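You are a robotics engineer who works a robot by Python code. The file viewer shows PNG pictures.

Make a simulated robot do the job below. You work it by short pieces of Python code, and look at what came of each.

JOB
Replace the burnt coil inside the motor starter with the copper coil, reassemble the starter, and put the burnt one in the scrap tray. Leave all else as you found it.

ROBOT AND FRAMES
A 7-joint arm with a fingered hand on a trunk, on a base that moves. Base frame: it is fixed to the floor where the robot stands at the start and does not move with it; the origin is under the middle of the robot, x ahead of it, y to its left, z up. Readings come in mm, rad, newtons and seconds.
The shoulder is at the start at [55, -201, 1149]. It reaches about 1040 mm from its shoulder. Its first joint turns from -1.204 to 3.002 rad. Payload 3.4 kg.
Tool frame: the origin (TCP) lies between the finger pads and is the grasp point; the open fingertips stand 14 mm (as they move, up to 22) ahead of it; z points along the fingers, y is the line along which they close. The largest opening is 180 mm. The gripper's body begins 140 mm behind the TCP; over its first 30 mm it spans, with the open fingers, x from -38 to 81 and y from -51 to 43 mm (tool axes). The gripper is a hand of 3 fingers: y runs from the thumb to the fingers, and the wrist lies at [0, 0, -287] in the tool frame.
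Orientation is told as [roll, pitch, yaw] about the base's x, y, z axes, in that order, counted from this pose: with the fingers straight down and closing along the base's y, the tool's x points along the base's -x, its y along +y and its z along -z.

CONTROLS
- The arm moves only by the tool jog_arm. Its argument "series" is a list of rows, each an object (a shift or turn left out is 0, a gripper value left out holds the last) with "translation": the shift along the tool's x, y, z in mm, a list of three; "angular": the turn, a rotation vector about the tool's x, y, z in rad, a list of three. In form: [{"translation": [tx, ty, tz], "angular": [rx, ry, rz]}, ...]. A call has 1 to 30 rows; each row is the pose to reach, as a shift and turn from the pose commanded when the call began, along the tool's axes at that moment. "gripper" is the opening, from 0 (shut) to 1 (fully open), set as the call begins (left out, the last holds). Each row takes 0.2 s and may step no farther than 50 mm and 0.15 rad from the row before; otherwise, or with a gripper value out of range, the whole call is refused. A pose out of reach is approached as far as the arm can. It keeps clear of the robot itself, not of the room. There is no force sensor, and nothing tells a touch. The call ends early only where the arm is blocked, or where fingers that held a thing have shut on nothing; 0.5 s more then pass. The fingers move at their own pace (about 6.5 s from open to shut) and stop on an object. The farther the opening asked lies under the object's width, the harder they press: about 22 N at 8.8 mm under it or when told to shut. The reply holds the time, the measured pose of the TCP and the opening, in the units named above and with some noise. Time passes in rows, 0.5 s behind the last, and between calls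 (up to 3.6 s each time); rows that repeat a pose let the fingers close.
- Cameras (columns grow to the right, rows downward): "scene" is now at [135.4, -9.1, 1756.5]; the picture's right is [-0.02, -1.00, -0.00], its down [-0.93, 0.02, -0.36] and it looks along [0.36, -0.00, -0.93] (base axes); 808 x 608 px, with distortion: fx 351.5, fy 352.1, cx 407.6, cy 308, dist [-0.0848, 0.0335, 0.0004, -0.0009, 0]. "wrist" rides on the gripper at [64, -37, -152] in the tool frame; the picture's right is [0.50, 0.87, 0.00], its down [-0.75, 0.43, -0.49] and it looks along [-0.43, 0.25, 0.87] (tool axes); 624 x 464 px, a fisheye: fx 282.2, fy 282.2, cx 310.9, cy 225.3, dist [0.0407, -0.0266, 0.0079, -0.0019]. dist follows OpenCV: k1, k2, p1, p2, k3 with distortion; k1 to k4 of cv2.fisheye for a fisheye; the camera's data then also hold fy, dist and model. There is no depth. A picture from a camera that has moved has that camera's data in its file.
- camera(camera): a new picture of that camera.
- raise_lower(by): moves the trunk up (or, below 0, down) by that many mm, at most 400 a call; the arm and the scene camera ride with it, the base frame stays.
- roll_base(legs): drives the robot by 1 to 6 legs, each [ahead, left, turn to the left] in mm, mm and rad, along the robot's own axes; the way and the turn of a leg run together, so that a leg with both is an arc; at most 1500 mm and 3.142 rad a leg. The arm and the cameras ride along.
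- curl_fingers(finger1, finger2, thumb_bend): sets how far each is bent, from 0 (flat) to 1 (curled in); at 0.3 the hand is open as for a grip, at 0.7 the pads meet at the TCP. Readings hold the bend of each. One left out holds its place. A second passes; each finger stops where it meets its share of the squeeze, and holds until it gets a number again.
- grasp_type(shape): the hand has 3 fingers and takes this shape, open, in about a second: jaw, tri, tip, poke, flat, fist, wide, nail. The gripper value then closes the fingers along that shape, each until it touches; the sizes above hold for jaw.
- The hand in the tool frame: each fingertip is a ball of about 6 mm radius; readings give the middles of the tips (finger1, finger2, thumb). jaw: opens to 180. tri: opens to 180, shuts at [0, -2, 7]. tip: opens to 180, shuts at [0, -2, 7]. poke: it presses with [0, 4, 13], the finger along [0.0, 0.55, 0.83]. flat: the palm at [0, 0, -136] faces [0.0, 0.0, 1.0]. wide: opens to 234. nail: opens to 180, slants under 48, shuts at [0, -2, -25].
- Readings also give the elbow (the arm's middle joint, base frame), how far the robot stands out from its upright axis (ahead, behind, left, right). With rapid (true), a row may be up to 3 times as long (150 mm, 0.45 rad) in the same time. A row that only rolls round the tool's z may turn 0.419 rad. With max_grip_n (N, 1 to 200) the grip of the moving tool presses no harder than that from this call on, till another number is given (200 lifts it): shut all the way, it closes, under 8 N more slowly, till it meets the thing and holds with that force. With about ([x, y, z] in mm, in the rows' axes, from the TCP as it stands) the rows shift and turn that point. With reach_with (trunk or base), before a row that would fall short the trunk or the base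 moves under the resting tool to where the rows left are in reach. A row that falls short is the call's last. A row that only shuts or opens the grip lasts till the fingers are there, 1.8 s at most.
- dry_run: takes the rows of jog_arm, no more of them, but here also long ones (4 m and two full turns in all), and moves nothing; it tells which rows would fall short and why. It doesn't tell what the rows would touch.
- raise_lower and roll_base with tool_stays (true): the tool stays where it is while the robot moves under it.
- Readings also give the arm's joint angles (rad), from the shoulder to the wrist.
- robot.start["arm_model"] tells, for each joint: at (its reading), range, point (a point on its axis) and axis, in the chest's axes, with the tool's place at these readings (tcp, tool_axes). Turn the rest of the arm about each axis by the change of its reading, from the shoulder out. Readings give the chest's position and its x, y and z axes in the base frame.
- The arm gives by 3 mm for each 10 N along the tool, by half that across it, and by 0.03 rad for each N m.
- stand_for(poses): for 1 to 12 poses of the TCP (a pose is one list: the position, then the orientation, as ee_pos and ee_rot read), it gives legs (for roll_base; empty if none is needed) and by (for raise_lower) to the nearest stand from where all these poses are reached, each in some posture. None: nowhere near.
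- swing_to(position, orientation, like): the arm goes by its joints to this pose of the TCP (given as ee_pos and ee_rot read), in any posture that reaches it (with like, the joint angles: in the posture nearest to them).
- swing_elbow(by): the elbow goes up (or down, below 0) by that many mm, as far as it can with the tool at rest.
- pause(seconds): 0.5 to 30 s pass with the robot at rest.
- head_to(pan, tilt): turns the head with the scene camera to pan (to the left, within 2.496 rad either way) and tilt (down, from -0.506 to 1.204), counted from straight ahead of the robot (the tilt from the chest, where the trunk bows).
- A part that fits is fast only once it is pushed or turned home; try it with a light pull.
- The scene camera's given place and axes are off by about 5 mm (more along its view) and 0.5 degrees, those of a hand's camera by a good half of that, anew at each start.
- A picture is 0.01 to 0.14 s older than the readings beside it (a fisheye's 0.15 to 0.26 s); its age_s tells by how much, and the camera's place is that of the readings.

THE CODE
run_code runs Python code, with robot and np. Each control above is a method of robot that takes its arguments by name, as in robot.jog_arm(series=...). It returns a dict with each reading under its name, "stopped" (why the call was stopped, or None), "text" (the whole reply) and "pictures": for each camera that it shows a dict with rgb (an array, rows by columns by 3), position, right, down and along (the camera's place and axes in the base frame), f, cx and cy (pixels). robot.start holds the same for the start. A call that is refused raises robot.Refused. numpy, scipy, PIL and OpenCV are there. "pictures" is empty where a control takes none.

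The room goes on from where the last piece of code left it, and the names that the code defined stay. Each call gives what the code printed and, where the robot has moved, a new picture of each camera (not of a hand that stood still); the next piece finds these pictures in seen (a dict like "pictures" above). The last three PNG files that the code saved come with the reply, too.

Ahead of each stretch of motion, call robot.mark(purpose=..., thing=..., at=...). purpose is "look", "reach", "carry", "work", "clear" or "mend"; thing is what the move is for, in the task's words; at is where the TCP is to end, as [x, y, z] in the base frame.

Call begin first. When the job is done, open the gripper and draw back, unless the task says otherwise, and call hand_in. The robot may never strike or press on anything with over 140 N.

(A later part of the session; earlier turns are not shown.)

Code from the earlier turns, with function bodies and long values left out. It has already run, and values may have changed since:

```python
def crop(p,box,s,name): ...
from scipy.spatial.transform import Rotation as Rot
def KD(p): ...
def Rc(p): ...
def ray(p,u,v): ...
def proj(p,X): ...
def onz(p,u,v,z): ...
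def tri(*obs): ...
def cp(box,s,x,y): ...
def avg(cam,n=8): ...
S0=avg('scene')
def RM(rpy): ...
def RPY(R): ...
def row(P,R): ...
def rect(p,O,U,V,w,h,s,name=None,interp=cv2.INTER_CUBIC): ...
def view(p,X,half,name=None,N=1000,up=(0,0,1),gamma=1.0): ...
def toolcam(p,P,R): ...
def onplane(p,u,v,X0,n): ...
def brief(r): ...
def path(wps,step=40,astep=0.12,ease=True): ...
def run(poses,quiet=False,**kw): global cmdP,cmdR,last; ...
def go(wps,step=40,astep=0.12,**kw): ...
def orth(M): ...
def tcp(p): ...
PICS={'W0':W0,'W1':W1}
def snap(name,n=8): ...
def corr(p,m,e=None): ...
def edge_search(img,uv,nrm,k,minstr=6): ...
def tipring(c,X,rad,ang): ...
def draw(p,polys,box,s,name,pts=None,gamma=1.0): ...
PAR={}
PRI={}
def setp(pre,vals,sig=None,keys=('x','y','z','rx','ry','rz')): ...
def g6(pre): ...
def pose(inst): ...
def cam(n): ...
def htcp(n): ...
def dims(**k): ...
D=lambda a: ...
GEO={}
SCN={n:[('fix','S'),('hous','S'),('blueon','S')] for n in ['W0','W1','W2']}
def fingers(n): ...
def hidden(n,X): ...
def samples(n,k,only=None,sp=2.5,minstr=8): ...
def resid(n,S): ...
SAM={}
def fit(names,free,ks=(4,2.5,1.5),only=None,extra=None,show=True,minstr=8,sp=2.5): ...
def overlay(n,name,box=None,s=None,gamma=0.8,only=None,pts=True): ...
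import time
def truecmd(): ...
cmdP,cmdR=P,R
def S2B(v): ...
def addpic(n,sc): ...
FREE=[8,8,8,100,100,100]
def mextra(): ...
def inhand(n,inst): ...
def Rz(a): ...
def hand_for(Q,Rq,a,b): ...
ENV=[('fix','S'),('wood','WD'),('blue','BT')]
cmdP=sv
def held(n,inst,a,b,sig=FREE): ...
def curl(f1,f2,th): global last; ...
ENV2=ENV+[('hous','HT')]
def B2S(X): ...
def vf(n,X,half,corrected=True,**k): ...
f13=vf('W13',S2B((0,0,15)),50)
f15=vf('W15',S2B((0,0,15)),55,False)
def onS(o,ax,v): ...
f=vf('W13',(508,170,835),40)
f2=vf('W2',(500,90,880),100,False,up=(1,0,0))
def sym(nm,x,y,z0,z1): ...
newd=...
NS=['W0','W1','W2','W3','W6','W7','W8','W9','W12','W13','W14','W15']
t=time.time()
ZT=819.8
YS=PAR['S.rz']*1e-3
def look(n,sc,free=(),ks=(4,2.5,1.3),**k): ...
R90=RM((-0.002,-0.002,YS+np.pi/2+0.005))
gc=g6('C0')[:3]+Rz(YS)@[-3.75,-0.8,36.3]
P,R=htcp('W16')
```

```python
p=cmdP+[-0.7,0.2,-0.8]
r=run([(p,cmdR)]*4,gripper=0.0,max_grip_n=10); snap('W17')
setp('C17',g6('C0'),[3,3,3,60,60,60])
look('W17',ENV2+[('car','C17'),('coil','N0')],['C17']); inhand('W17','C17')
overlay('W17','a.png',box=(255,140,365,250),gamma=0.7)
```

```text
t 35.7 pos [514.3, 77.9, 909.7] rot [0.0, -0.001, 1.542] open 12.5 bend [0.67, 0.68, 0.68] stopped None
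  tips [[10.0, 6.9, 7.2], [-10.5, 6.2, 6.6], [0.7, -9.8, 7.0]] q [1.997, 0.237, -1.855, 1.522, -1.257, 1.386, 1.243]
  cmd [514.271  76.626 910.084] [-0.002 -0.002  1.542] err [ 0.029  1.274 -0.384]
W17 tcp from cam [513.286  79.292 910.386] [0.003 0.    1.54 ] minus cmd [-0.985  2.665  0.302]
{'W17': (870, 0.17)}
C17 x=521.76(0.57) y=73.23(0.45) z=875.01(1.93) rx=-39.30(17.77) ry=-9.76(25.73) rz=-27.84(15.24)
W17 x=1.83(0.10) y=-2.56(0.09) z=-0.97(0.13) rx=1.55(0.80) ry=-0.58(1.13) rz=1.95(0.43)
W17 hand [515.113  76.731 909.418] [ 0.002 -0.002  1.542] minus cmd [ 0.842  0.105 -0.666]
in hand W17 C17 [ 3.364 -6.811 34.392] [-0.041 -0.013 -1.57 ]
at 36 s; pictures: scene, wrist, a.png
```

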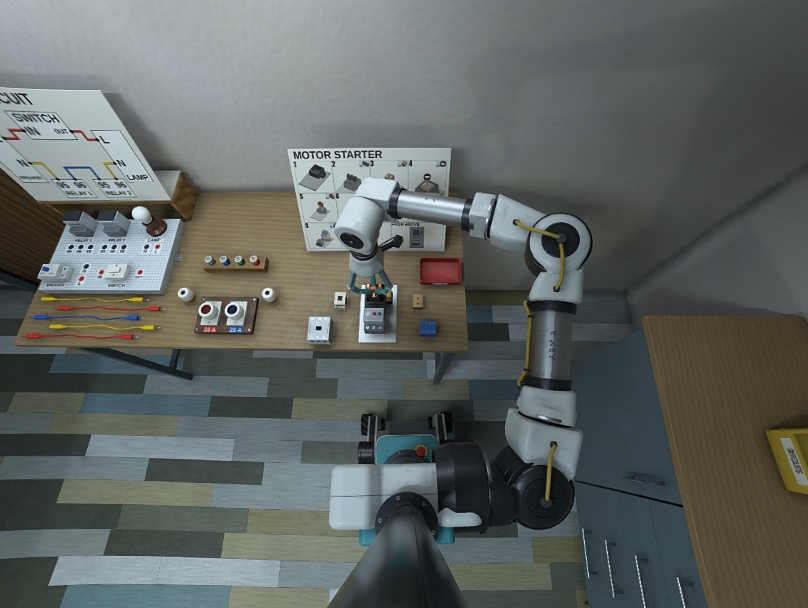

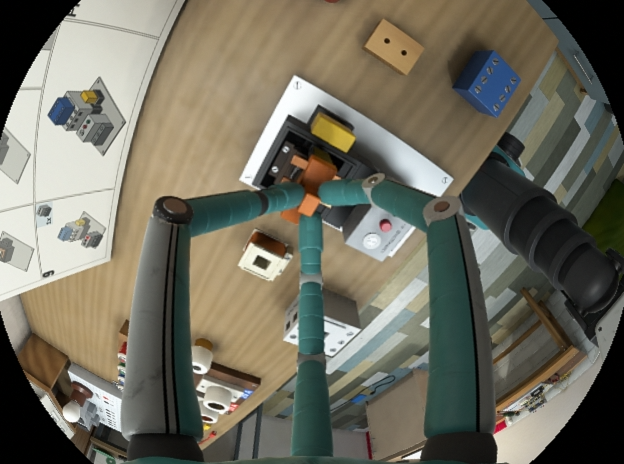

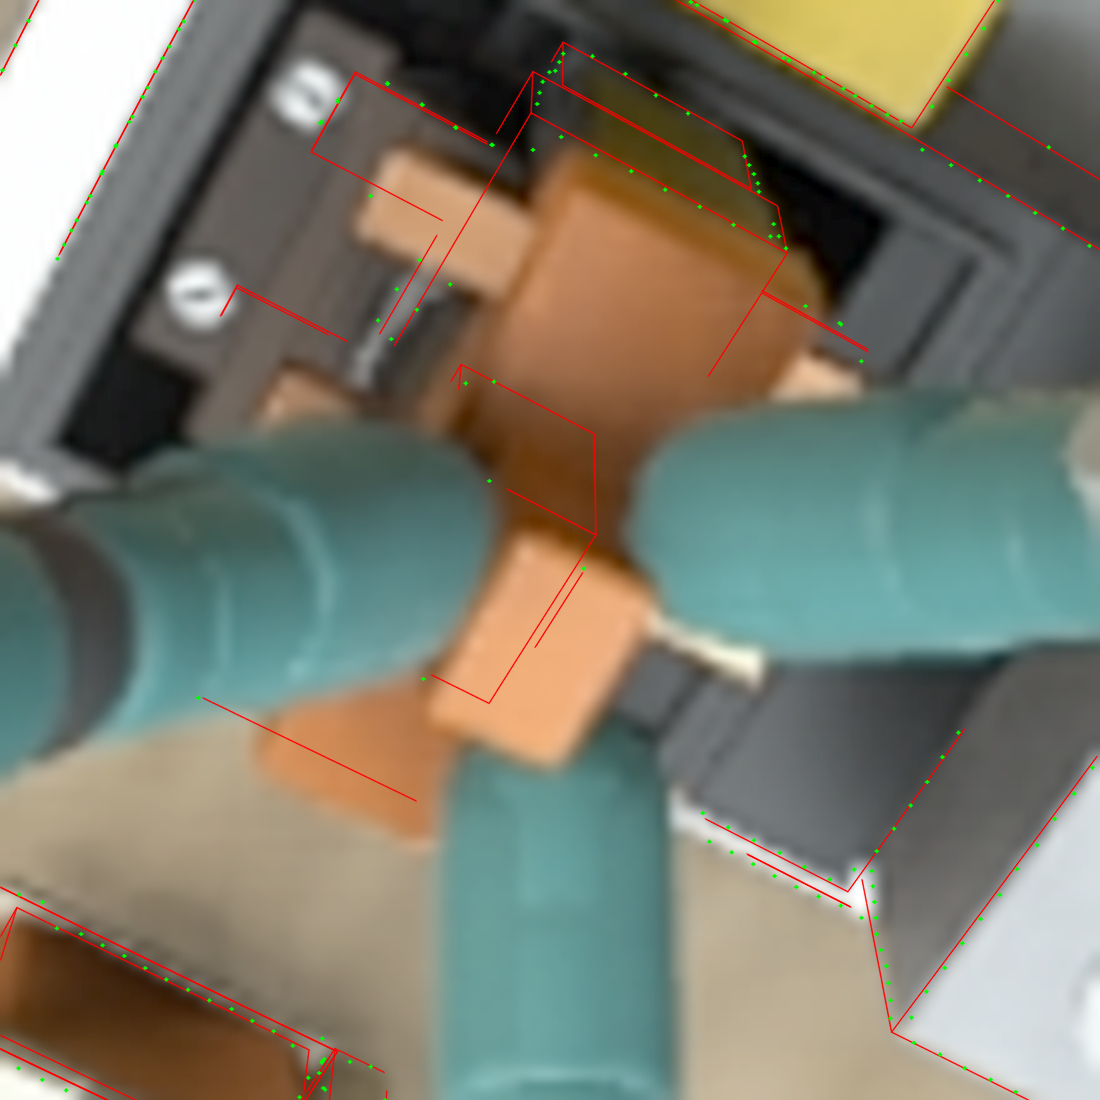

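```python
def held(n,inst,a,b,sig=FREE):
    P,R=htcp(n); e=Rot.from_matrix(R@b).as_euler('zyx')*1e3; setp(inst,[*(P+R@a),e[2],e[1],e[0]],sig)
EP=[.9,.9,.9,1.7,1.7,1.7]
def look(n,sc,ks=(6,4,2.5,1.3),only=('fix','wood','blue','hous')):
    addpic(n,list(sc)); p=PICS[n]; P,R=tcp(p)
    g=(P+np.array(p['r']['ee_pos'])+p['cmd'][0])/3
    for k,v in zip('xyz',g-P): PAR[n+'.'+k]=v
    fit([n],[n],ks=ks,only=only,show=False)
    P,R=htcp(n); print(n,'hand',P,RPY(R).round(4),'minus cmd',P-p['cmd'][0],'res',np.median(abs(resid(n,SAM[n]))).round(2))
def part(n,g,inst,ks=(3,2,1.3),**k):
    if (g,inst) not in SCN[n]: SCN[n].append((g,inst))
    fit([n],[inst],ks=ks,only=(g,),sp=1.2,**k); return inhand(n,inst)
look('W17',ENV2); setp('C17',g6('C0')+[-1,0,0,0,-20,0],[3,3,1,60,60,60]); a,b=part('W17','car','C17')
overlay('W17','a.png',box=(255,140,365,250),gamma=0.7)
p0=cmdP.copy()
robot.mark(purpose='work',thing='orange carrier, lifted out of the motor starter',at=(p0+[0,0,32]).round().tolist())
r=run([(p0+[0.8,0,z],cmdR) for z in (1.5,4,8,13,19,26,32)]); snap('W18')
look('W18',ENV2); held('W18','C18',a,b,[3,3,2,60,60,60]); a,b=part('W18','car','C18')
overlay('W18','b.png',box=(255,130,365,250),gamma=0.7)
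```

```text
W17 hand [515.195  76.672 909.356] [ 0.003 -0.002  1.542] minus cmd [ 0.924  0.046 -0.728] res 0.13
{'W17': (166, 0.19)}
C17 x=517.47(0.23) y=76.55(0.23) z=874.80(0.51) rx=-7.00(8.89) ry=-48.41(10.34) rz=-6.11(5.87)
in hand W17 C17 [ 0.124 -2.37  34.545] [-0.009 -0.051 -1.548]
t 37.6 pos [516.2, 75.3, 942.0] rot [0.0, -0.001, 1.542] open 11.4 bend [0.69, 0.7, 0.68] stopped None
  tips [[7.5, 6.2, 6.0], [-5.6, 3.4, 6.3], [-0.2, -9.5, 6.5]] q [2.035, 0.243, -1.826, 1.506, -1.223, 1.433, 1.225]
  cmd [515.071  76.626 942.084] [-0.002 -0.002  1.542] err [ 1.129 -1.326 -0.084]
W18 tcp from cam [515.124  76.322 942.133] [ 0.002 -0.001  1.541] minus cmd [ 0.053 -0.304  0.049]
W18 hand [516.331  76.385 940.732] [ 0.001 -0.002  1.542] minus cmd [ 1.26  -0.241 -1.352] res 0.13
{'W18': (83, 0.42)}
C18 x=519.44(0.43) y=76.74(0.41) z=905.56(1.15) rx=30.45(19.78) ry=-57.61(24.37) rz=-26.04(8.12)
in hand W18 C18 [-0.359 -3.144 35.173] [ 0.03  -0.058 -1.57 ]
at 38 s; pictures: scene, wrist, a.png, b.png
```

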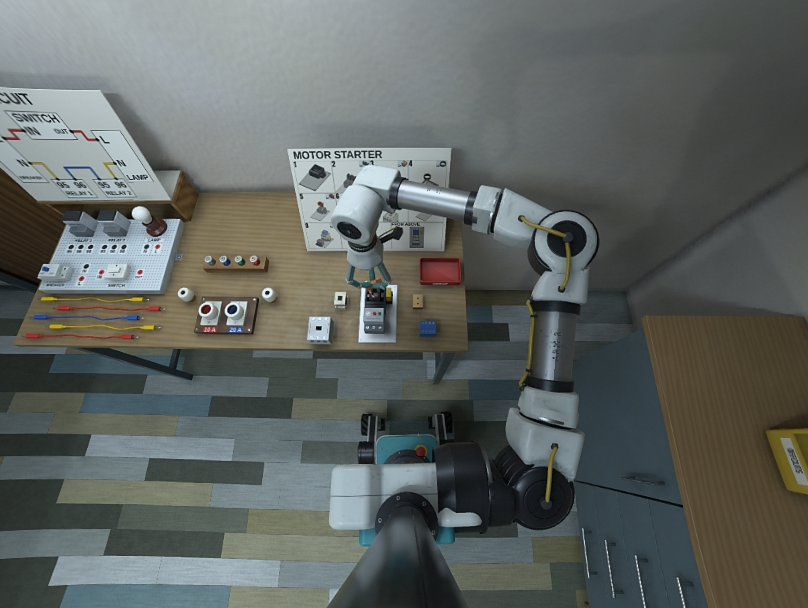

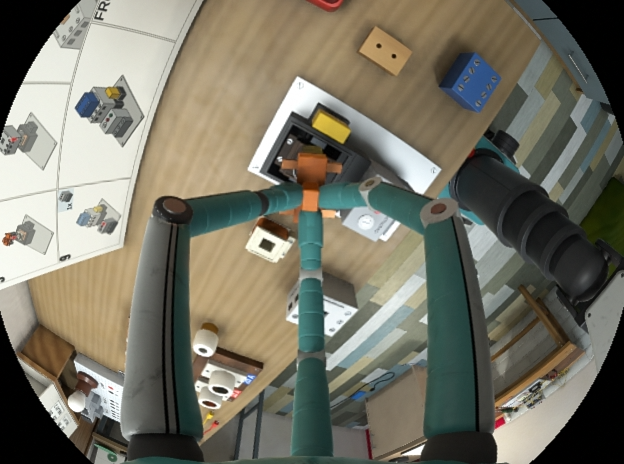

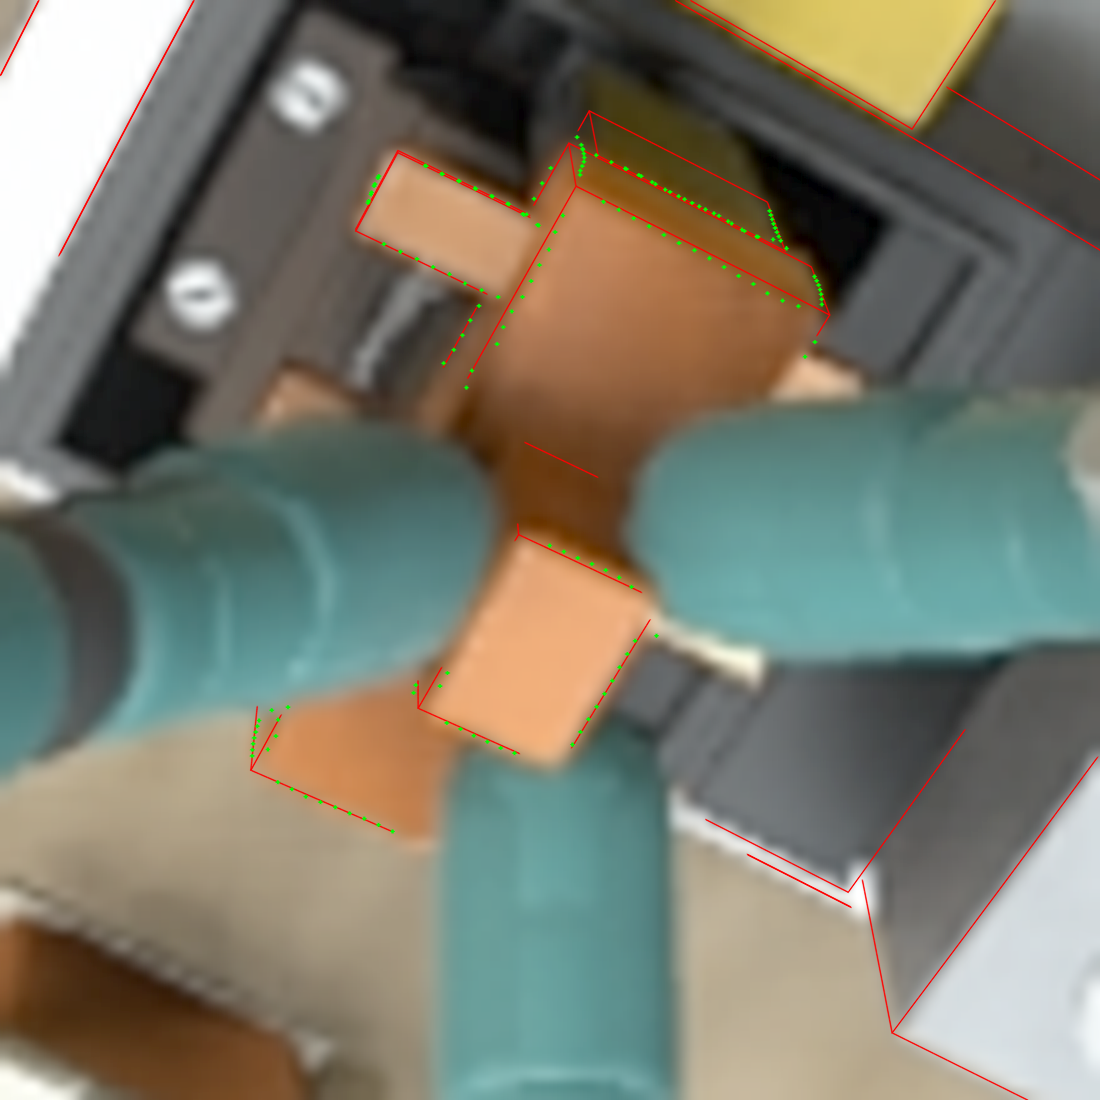

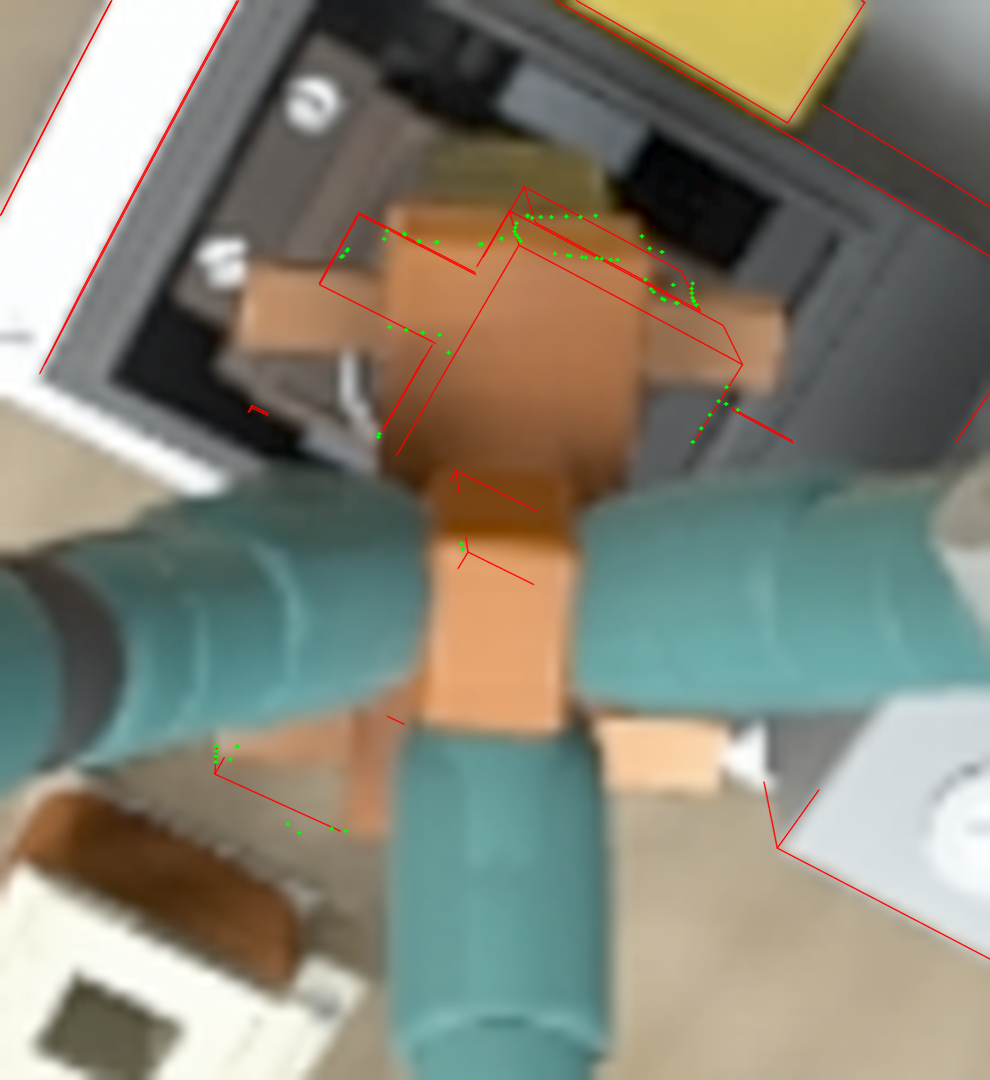

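```python
setp('C18',[517,76,906,0,0,460],[3,3,2,60,60,60]); a,b=part('W18','car','C18',ks=(4,3,2,1.3))
overlay('W18','a.png',box=(255,130,365,250),gamma=0.7)
S2=avg('scene',12); crop(S2,(350,262,400,312),20,'b.png')
view(cam('W16'),onplane(cam('W16'),22,236,(700,0,880),(1,0,-0.35)),60,'c.png')
crop(PICS['W18'],(0,180,90,270),11,'c.png')
```

```text
{'W18': (185, 0.26)}
C18 x=517.86(0.29) y=74.83(0.28) z=905.84(0.67) rx=35.60(9.84) ry=-1.71(15.12) rz=395.69(4.90)
in hand W18 C18 [ 1.594 -1.617 34.883] [ 0.029 -0.016 -1.147]
at 38 s; pictures: a.png, b.png, c.png
```

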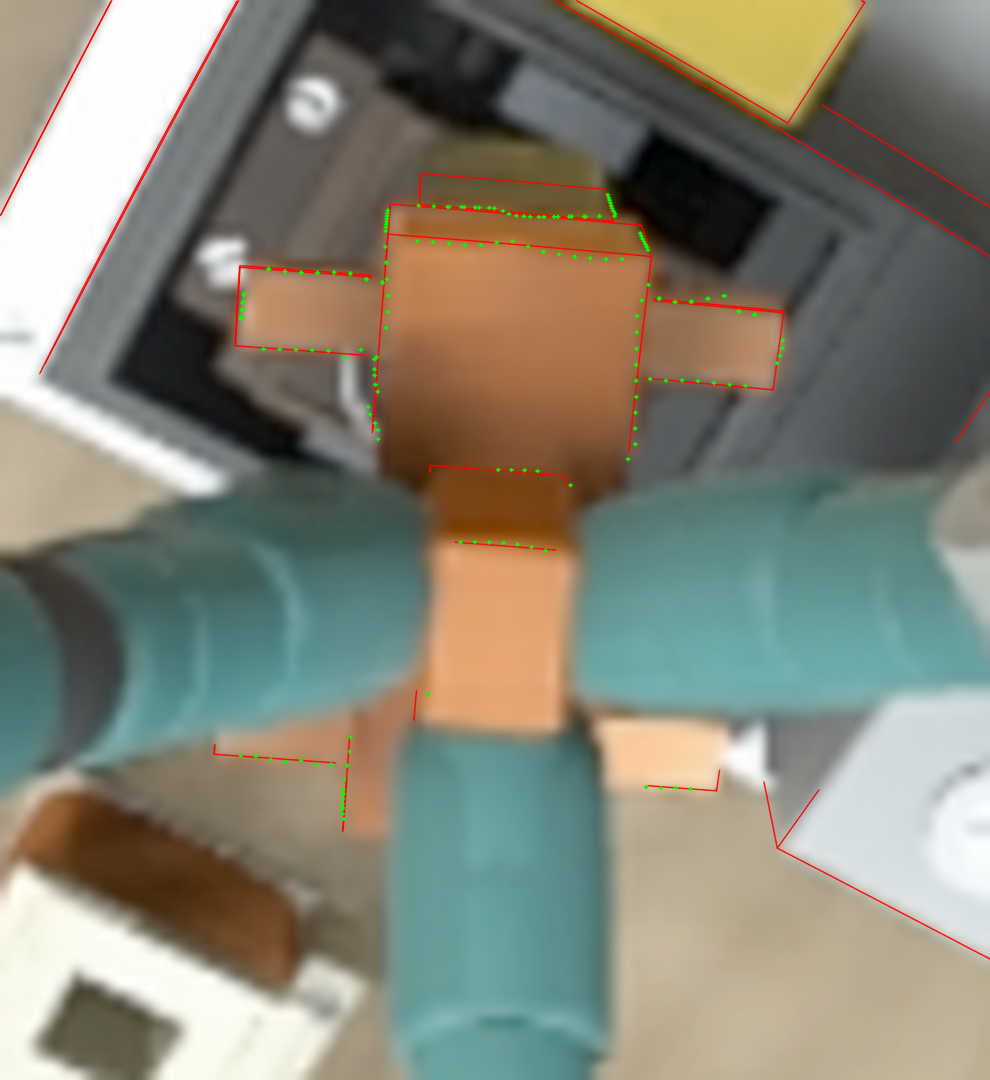

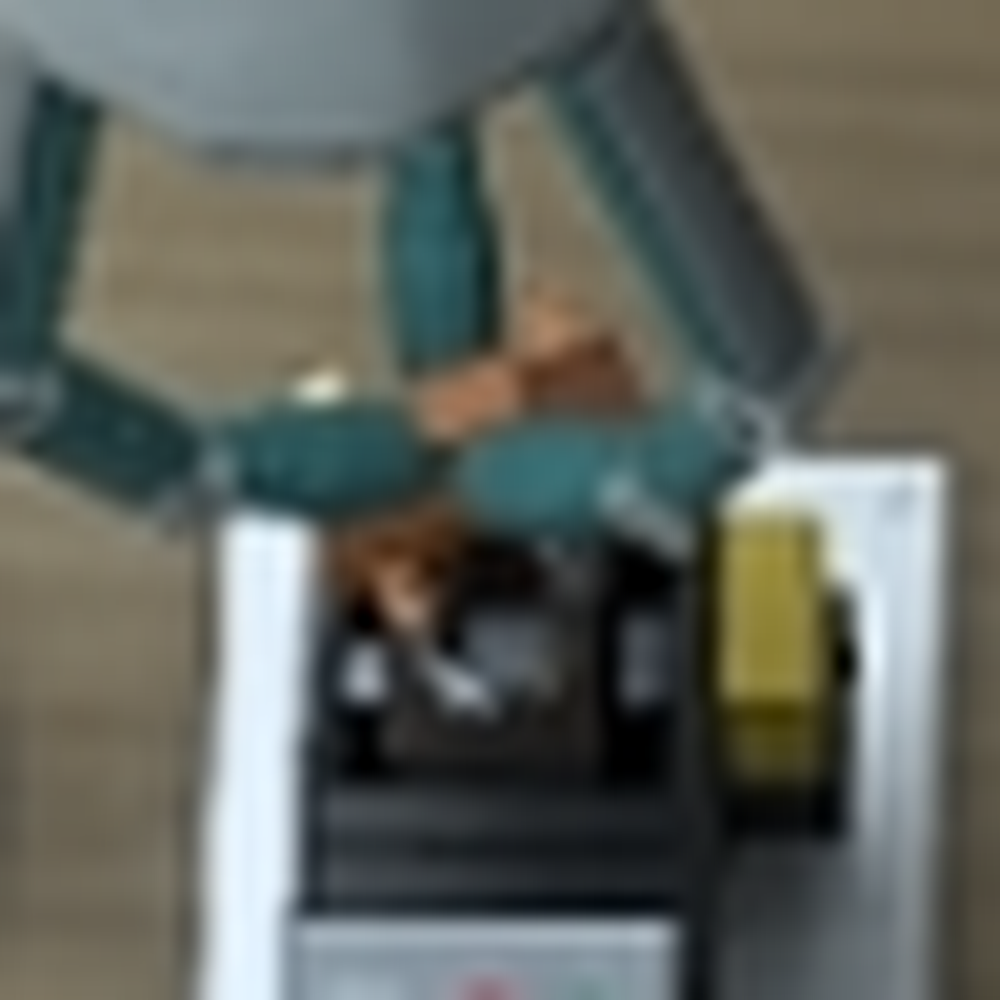

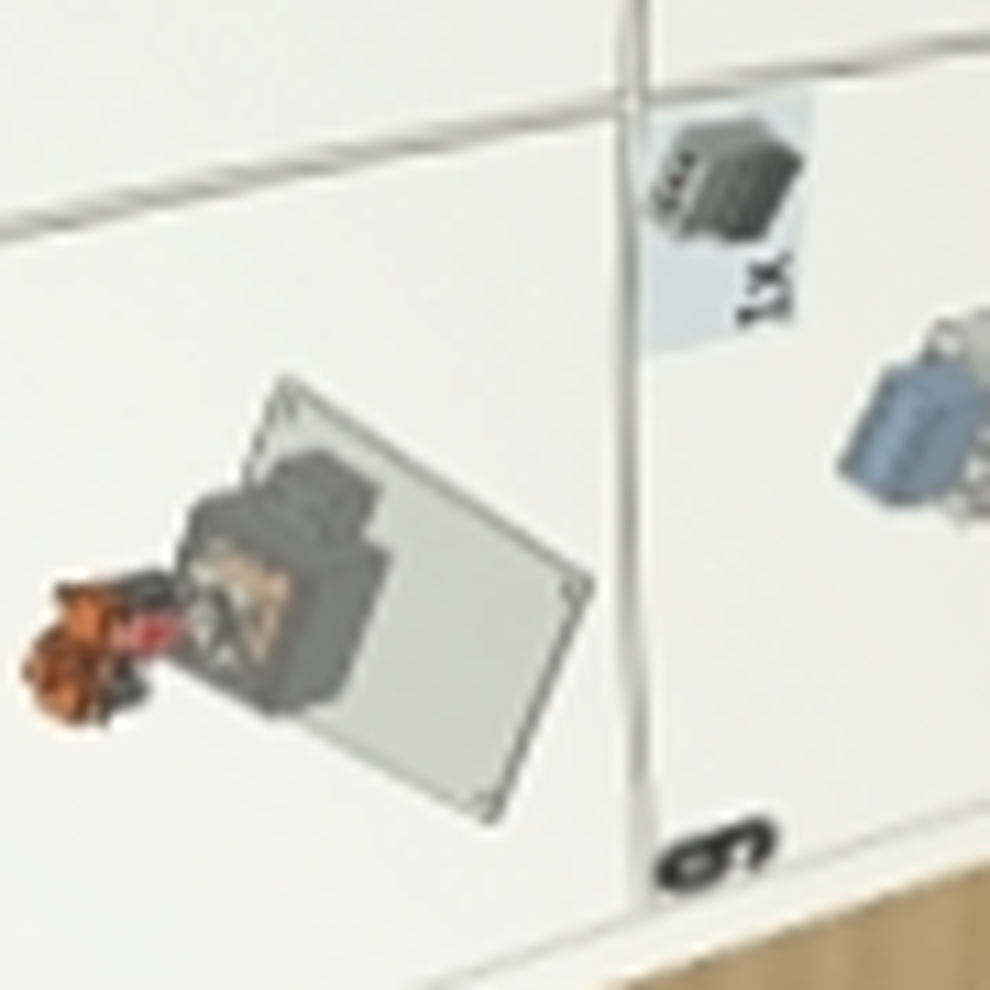

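```python
c=cam('W18'); bx=(255,130)
for xy,y in [((518,62),-22.9),((645,125),-22.9),((497,107),-16.5),((622,170),-16.5)]:
    print(onS((c,*cp(bx,9,*xy)),1,y))
P,R=pose('C18')
for xy in [(440,140),(510,143),(590,150)]:
    X=onplane(c,*cp(bx,9,*xy),P+R@[0,-22.9,0],R[:,1]); print(R.T@(X-P))
p=dict(cam('W13')); im=p['rgb'].astype(float); p['rgb']=np.clip(im*2.5,0,255).astype(np.uint8)
Rs=Rz(YS)
rect(p,S2B((-6.9,35,45)),Rs@[0,-1,0],(0,0,-1),70,60,14,'a.png')
rect(p,S2B((30,23.5,45)),Rs@[-1,0,0],(0,0,-1),70,60,14,'b.png')
p=dict(cam('W18')); im=p['rgb'].astype(float); p['rgb']=np.clip(im*2,0,255).astype(np.uint8)
rect(p,S2B((40,40,6)),Rs@[0,-1,0],Rs@[-1,0,0],80,80,12,'c.png');
```

```text
[  7.908 -22.9     5.788]
[ -5.857 -22.9     1.566]
[  6.404 -16.5    -3.38 ]
[ -7.631 -16.5    -6.58 ]
[  5.433 -22.9   -13.044]
[ -0.195 -22.9   -14.181]
[ -6.649 -22.9   -14.212]
at 38 s; pictures: a.png, b.png, c.png
```

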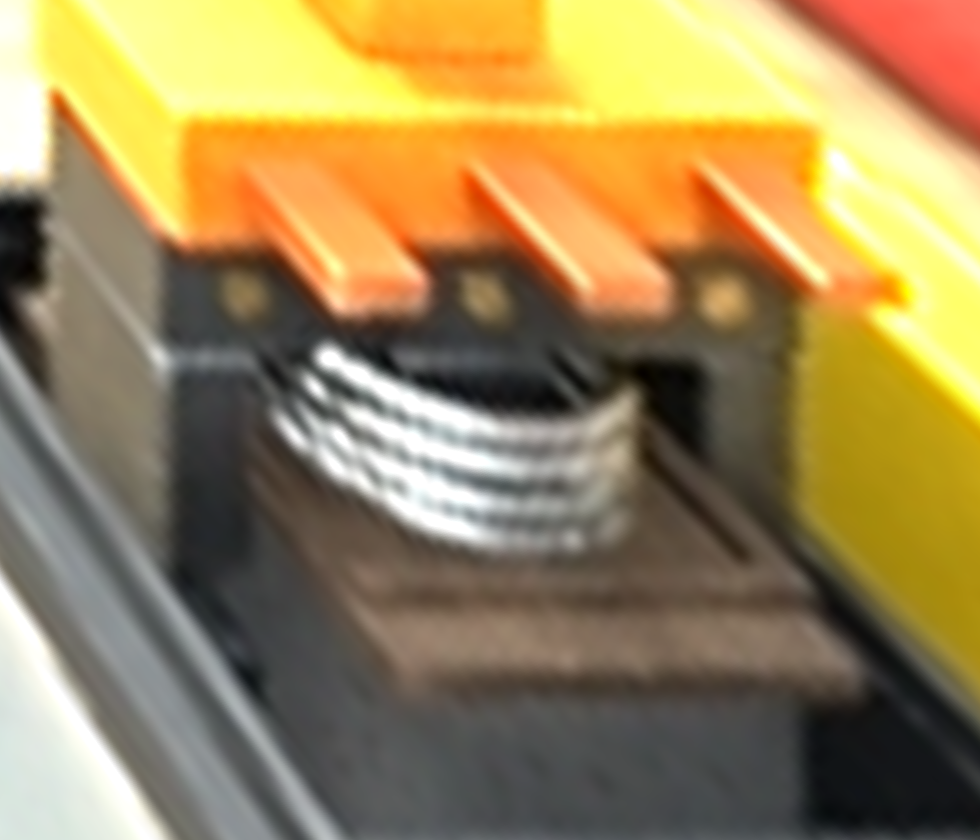

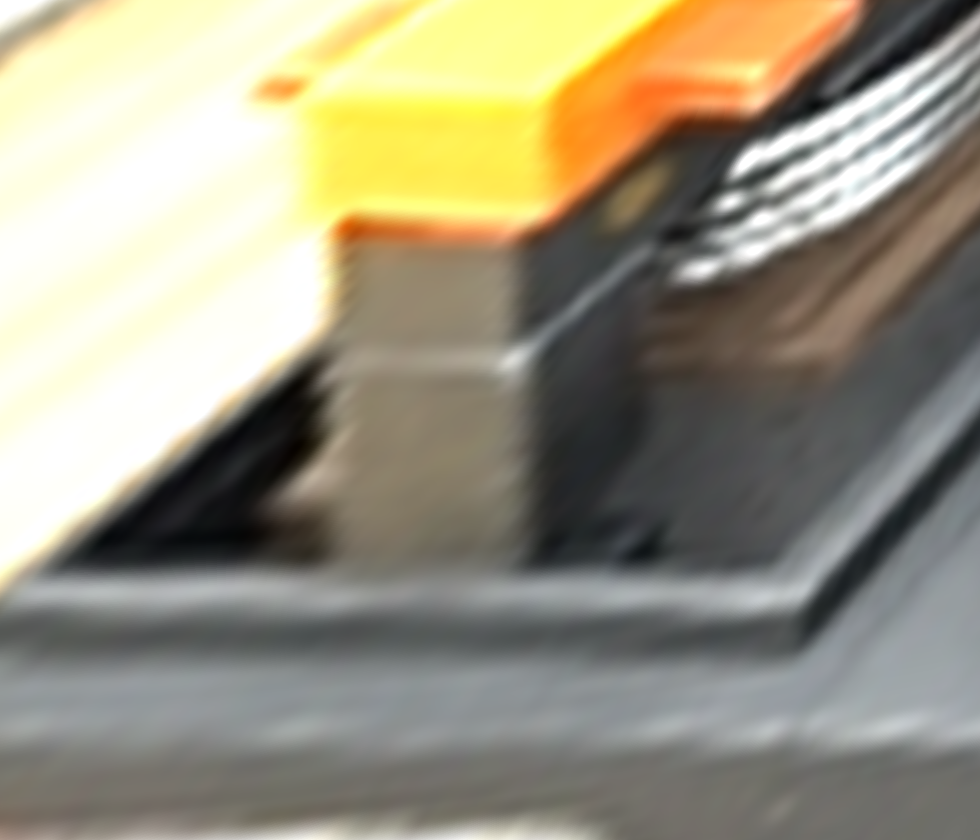

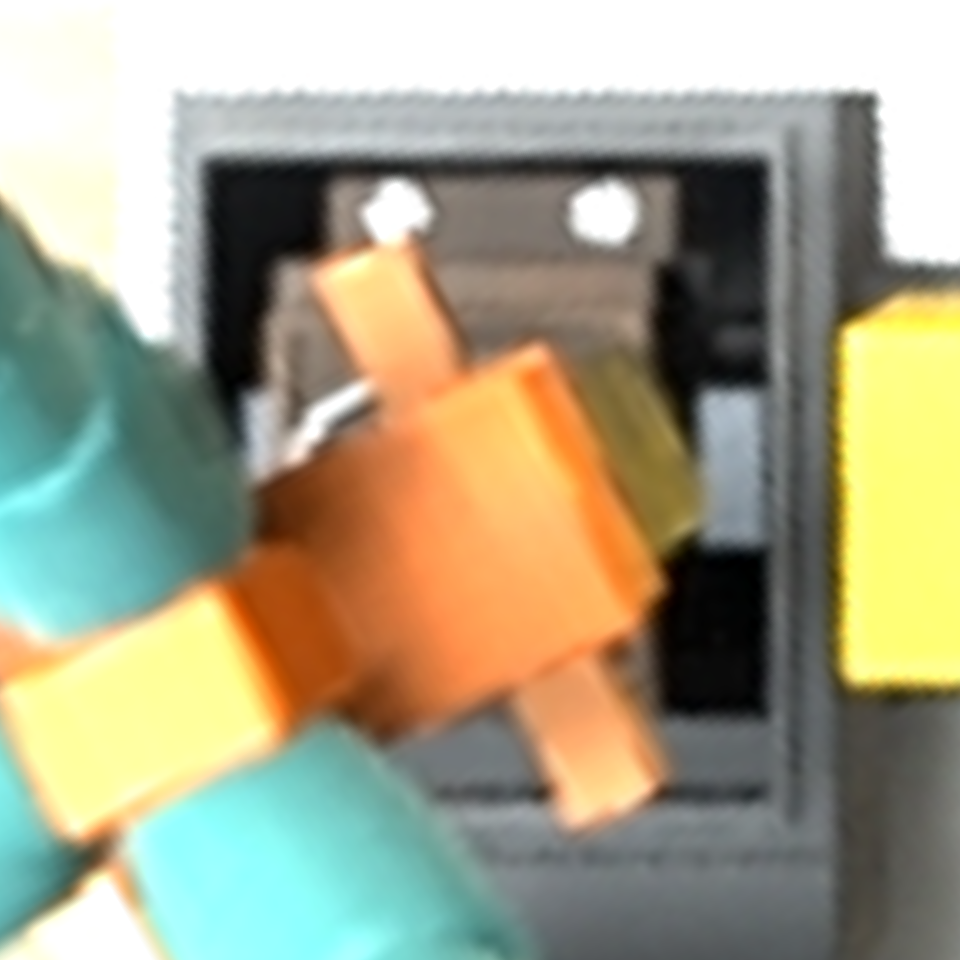

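```python
print('poster bottom',onz(cam('W8'),102,208,ZT),onz(cam('W8'),374,321,ZT))
pt=tri((cam('W1'),62,428),(S0,450,148)); print('poster top right',pt)
dims(al=15.5)
GEO['car']=lambda:[sym('arm',D('ax'),D('ay'),-D('al'),D('az')),sym('bar',D('cx'),D('cy'),D('az'),D('cz')),sym('tab',D('tx'),D('ty'),D('cz'),D('tz'))]+[('br',(-D('gx'),k*D('gy')-D('gw'),D('g0')),(D('gx'),k*D('gy')+D('gw'),D('g1'))) for k in (-1,0,1)]
Pp,Rp=hand_for((600,150,ZT+15.5),Rz(0.396),a,b); print(Pp,RPY(Rp))
assert onz(cam('W8'),374,321,ZT)[0]>660
robot.mark(purpose='carry',thing='orange carrier, set aside on the table',at=Pp.round().tolist())
ps=path([((560,112,940),Rp),(Pp+[-6,-6,40],None),(Pp+[0,0,14],None)],step=24)+[(Pp+[0,0,z],Rp) for z in (8,5)]
r=run(ps); snap('W19')
look('W19',ENV2); held('W19','C19',a,b,[3,3,2,60,60,60]); a,b=part('W19','car','C19')
overlay('W19','a.png',box=(255,130,365,250),gamma=0.9,pts=False)
view(cam('W19'),S2B((0,0,5)),45,'b.png',gamma=0.55);
```

```text
poster bottom [ 689.561 -114.122  819.8  ] [688.836 294.736 819.8  ]
poster top right (array([ 825.4, -127. , 1085.6]), [1.4, 1.4])
[598.532 152.798 870.114] [0.002 0.033 1.542]
t 39.8 pos [598.0, 151.7, 876.0] rot [0.0, 0.033, 1.54] open 10.6 bend [0.69, 0.7, 0.68] stopped None
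  tips [[8.0, 4.4, 5.9], [-6.0, 2.9, 6.4], [0.3, -11.1, 7.1]] q [1.881, -0.051, -1.881, 1.002, -1.253, 1.44, 1.028]
  cmd [598.532 152.798 875.114] [0.002 0.033 1.542] err [-0.532 -1.098  0.886]
W19 tcp from cam [599.505 153.702 875.025] [-0.002  0.034  1.54 ] minus cmd [ 0.972  0.904 -0.089]
W19 hand [599.412 153.286 876.209] [-0.001  0.034  1.542] minus cmd [0.88  0.488 1.095] res 0.17
{'W19': (205, 0.17)}
C19 x=600.45(0.20) y=149.95(0.18) z=840.02(0.66) rx=-15.07(6.59) ry=30.23(8.98) rz=461.51(5.58)
in hand W19 C19 [ 2.091 -1.092 36.28 ] [ 0.03   0.019 -1.08 ]
at 40 s; pictures: scene, wrist, a.png, b.png
```

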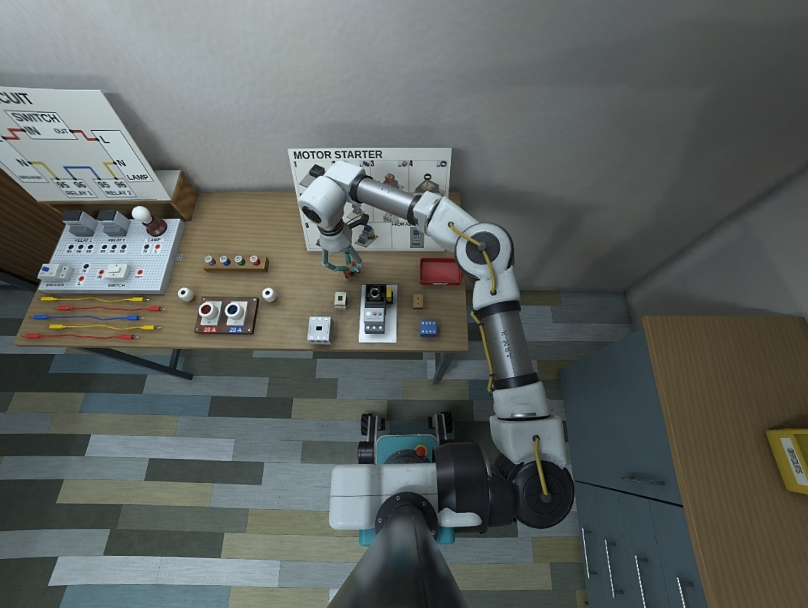

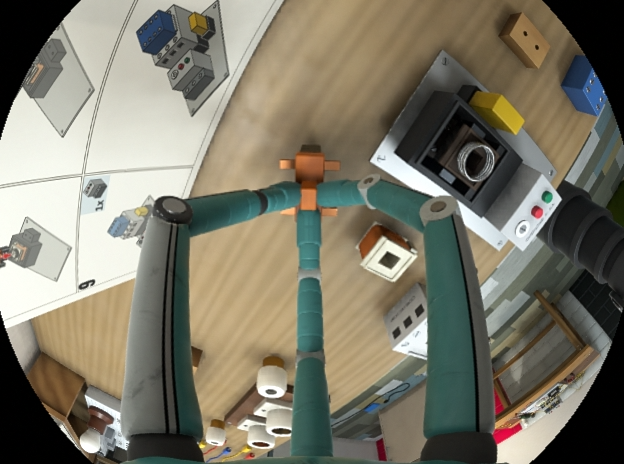

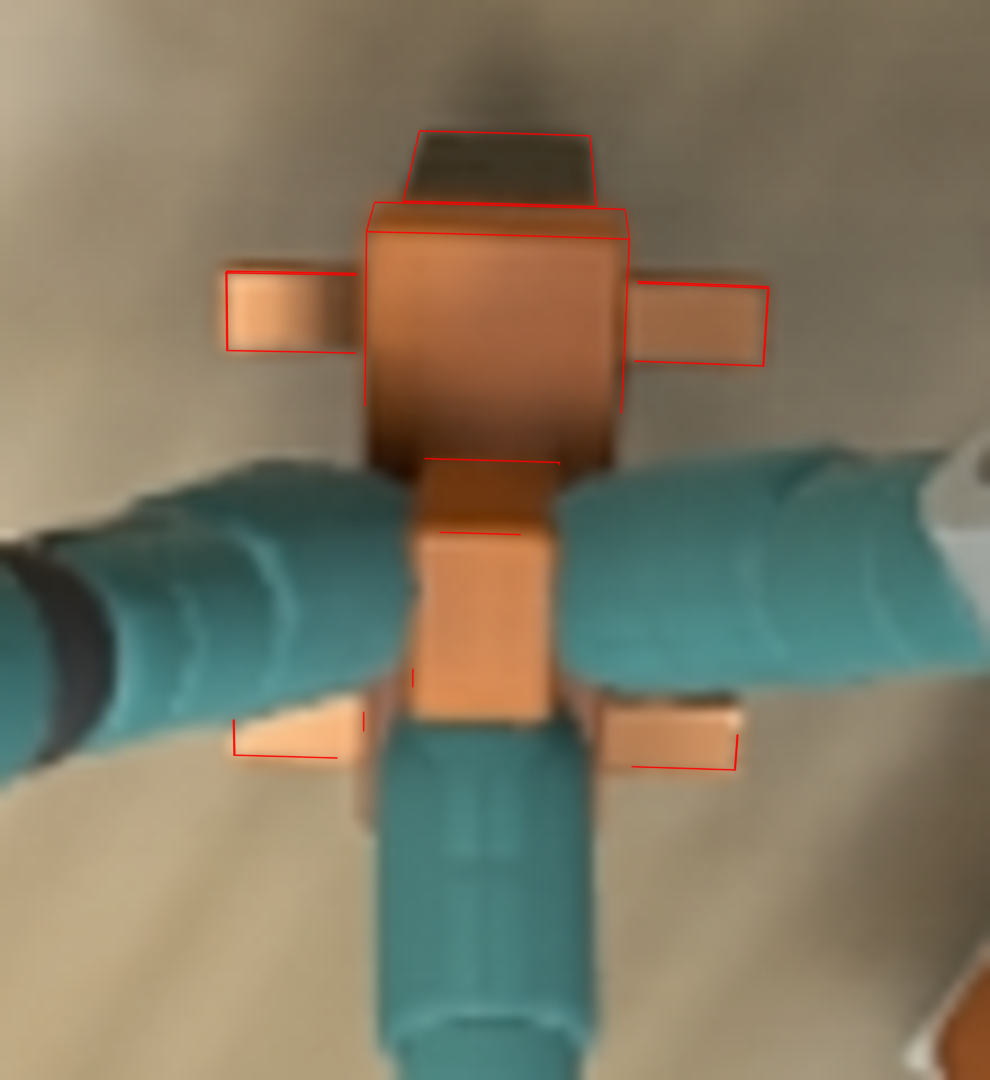

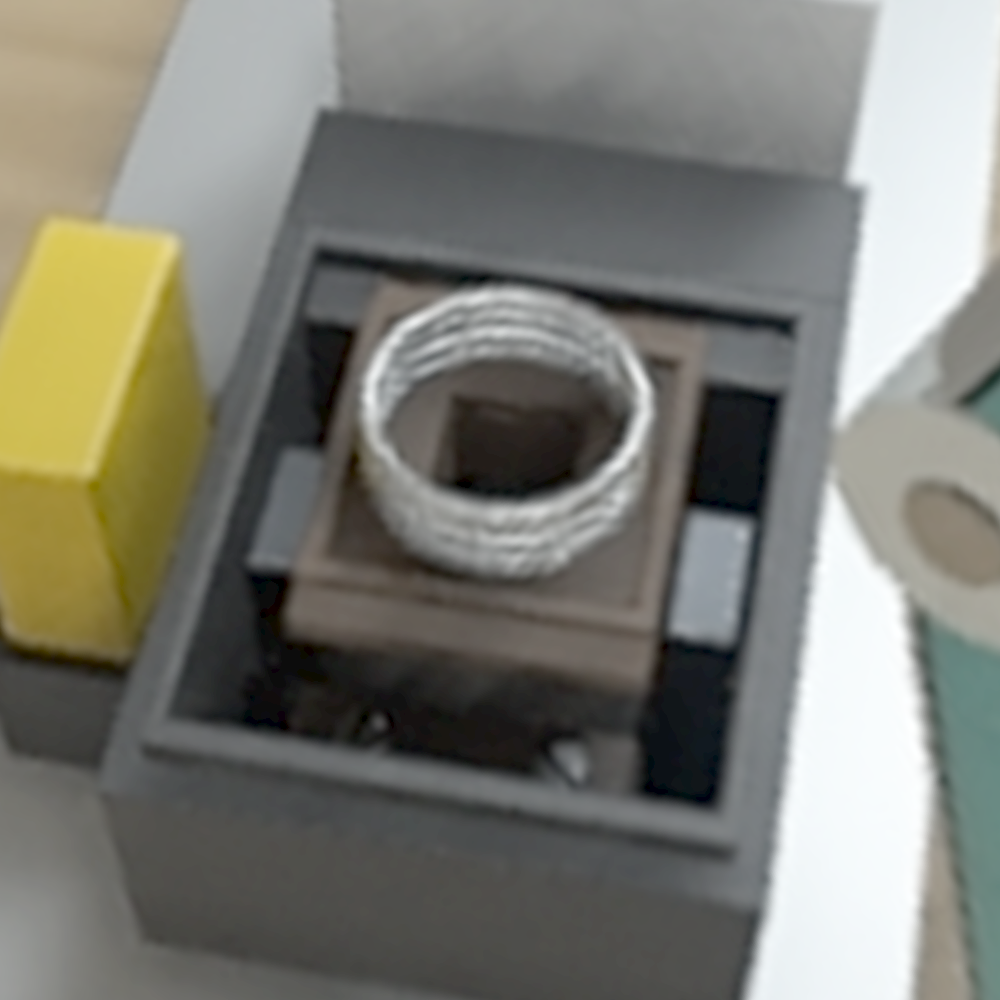

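```python
def aim(n,Q,Rq,a,b):
    # commanded pose that brings the held part to Q,Rq, allowing for the arm's present error
    P,R=hand_for(Q,Rq,a,b); Ph,Rh=htcp(n); Pc,Rc_=PICS[n]['cmd']
    return P-(Ph-Pc), R@Rh.T@Rc_
Pp,Rp=aim('W19',(600.4,150,ZT+15.5-0.8),Rz(0.462),a,b); print(Pp,RPY(Rp))
r=go([(Pp,Rp)],step=2.2); snap('W20')
look('W20',ENV2); held('W20','C20',a,b,[3,3,2,60,60,60]); a2,b2=part('W20','car','C20')
overlay('W20','a.png',box=(255,130,365,250),gamma=0.9,pts=False)
```

```text
[597.384 152.3   869.592] [-0.028  0.017  1.542]
t 40.9 pos [596.7, 152.3, 871.1] rot [-0.027, 0.017, 1.539] open 12.2 bend [0.69, 0.7, 0.67] stopped None
  tips [[8.4, 4.7, 6.7], [-7.3, 2.4, 4.9], [0.2, -10.0, 7.5]] q [1.883, -0.026, -1.883, 1.056, -1.274, 1.4, 1.059]
  cmd [597.384 152.3   869.592] [-0.028  0.017  1.542] err [-0.684  0.     1.508]
W20 tcp from cam [597.437 152.659 870.584] [-0.027  0.015  1.538] minus cmd [0.052 0.36  0.992]
W20 hand [598.106 152.476 871.154] [-0.024  0.018  1.54 ] minus cmd [0.721 0.176 1.562] res 0.17
{'W20': (209, 0.19)}
C20 x=599.96(0.17) y=149.58(0.18) z=834.59(0.61) rx=-6.93(6.59) ry=7.62(8.55) rz=459.69(4.99)
in hand W20 C20 [ 2.187 -1.057 36.644] [ 0.024  0.023 -1.08 ]
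at 41 s; pictures: scene, wrist, a.png
```

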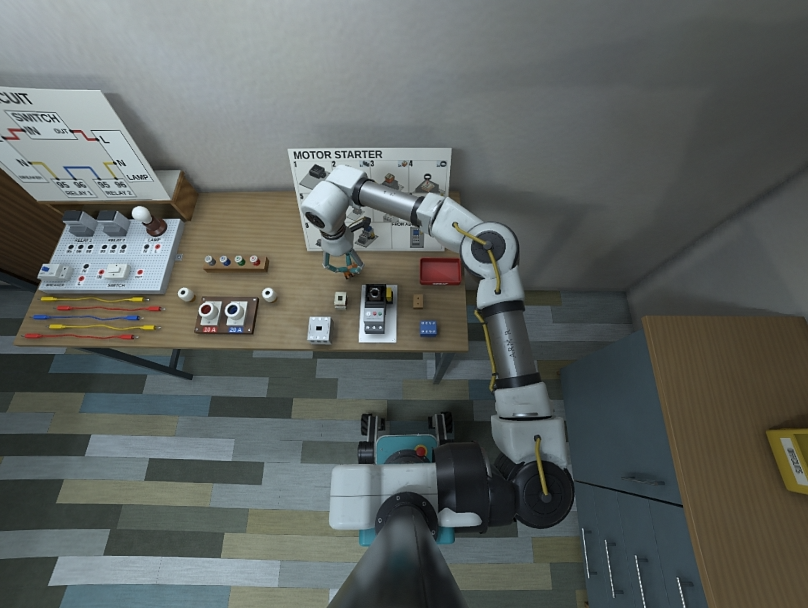

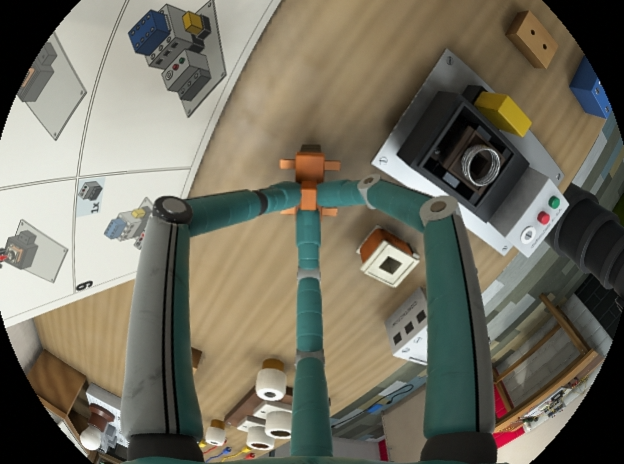

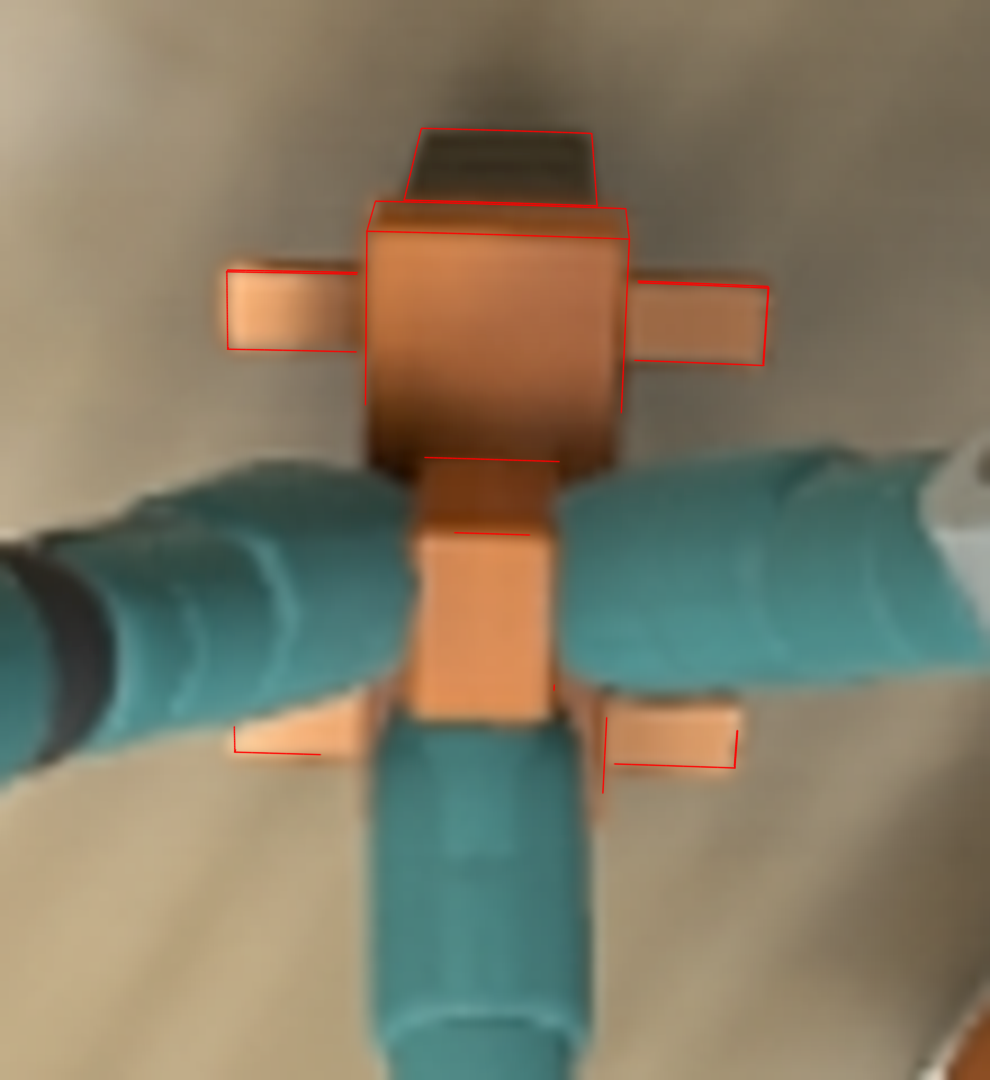

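```python
r=run([(cmdP-[0,0,1.4],cmdR)],quiet=True)
p0=cmdP.copy()
robot.mark(purpose='clear',thing='orange carrier',at=(p0+[0,0,28]).round().tolist())
r=run([(p0+[0,0,z],cmdR) for z in (0,4,14,28)],gripper=0.21); snap('W21')
gs=S2B((0,0,25))
robot.mark(purpose='reach',thing='spring on the burnt coil',at=gs.round().tolist())
r=go([((575,130,912),R90),(gs+[4,4,30],None),(gs+[0,0,18],None)],step=26); snap('W22')
setp('CT',[600,149.6,ZT+15,0,0,460],[3,3,2,1,1,60])
for n in ['W21','W22']: look(n,ENV2); SCN[n].append(('car','CT'))
fit(['W21','W22'],['CT','d.al'],only=('car',),ks=(3,2,1.3),sp=1.2)
view(cam('W22'),(600,150,842),45,'a.png',gamma=0.6)
view(cam('W22'),S2B((0,0,12)),40,'b.png',gamma=0.6);
```

```text
t 43.9 pos [598.5, 152.2, 896.8] rot [-0.028, 0.015, 1.539] open 39.8 bend [0.62, 0.62, 0.61] stopped None
  tips [[22.3, 13.1, 7.1], [-21.8, 13.3, 6.3], [0.6, -25.3, 7.2]] q [1.916, -0.024, -1.862, 1.051, -1.257, 1.435, 1.054]
  cmd [597.384 152.3   896.192] [-0.028  0.017  1.542] err [ 1.116 -0.1    0.608]
W21 tcp from cam [596.079 152.522 896.561] [-0.027  0.014  1.539] minus cmd [-1.305  0.222  0.37 ]
t 45.6 pos [520.3, 76.9, 899.4] rot [-0.004, -0.006, 1.539] open 39.5 bend [0.62, 0.62, 0.61] stopped None
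  tips [[22.3, 13.1, 7.1], [-21.8, 13.3, 6.3], [0.6, -25.3, 7.2]] q [1.977, 0.237, -1.866, 1.515, -1.276, 1.367, 1.239]
  cmd [518.839  76.361 898.565] [-0.002 -0.002  1.542] err [1.461 0.539 0.835]
W22 tcp from cam [519.039  77.633 899.852] [-0.005 -0.004  1.538] minus cmd [0.2   1.272 1.288]
W21 hand [598.028 152.589 895.427] [-0.027  0.013  1.541] minus cmd [ 0.643  0.29  -0.765] res 0.15
W22 hand [520.96   77.672 900.594] [-0.006 -0.006  1.54 ] minus cmd [2.12  1.311 2.029] res 0.19
{'W21': (374, 0.29), 'W22': (83, 0.2)}
CT x=600.80(0.07) y=149.18(0.11) z=835.72(0.31) rx=0.01(0.99) ry=-0.10(0.99) rz=447.20(3.69)
d.al al=15.22(1.22)
at 46 s; pictures: scene, wrist, a.png, b.png
```

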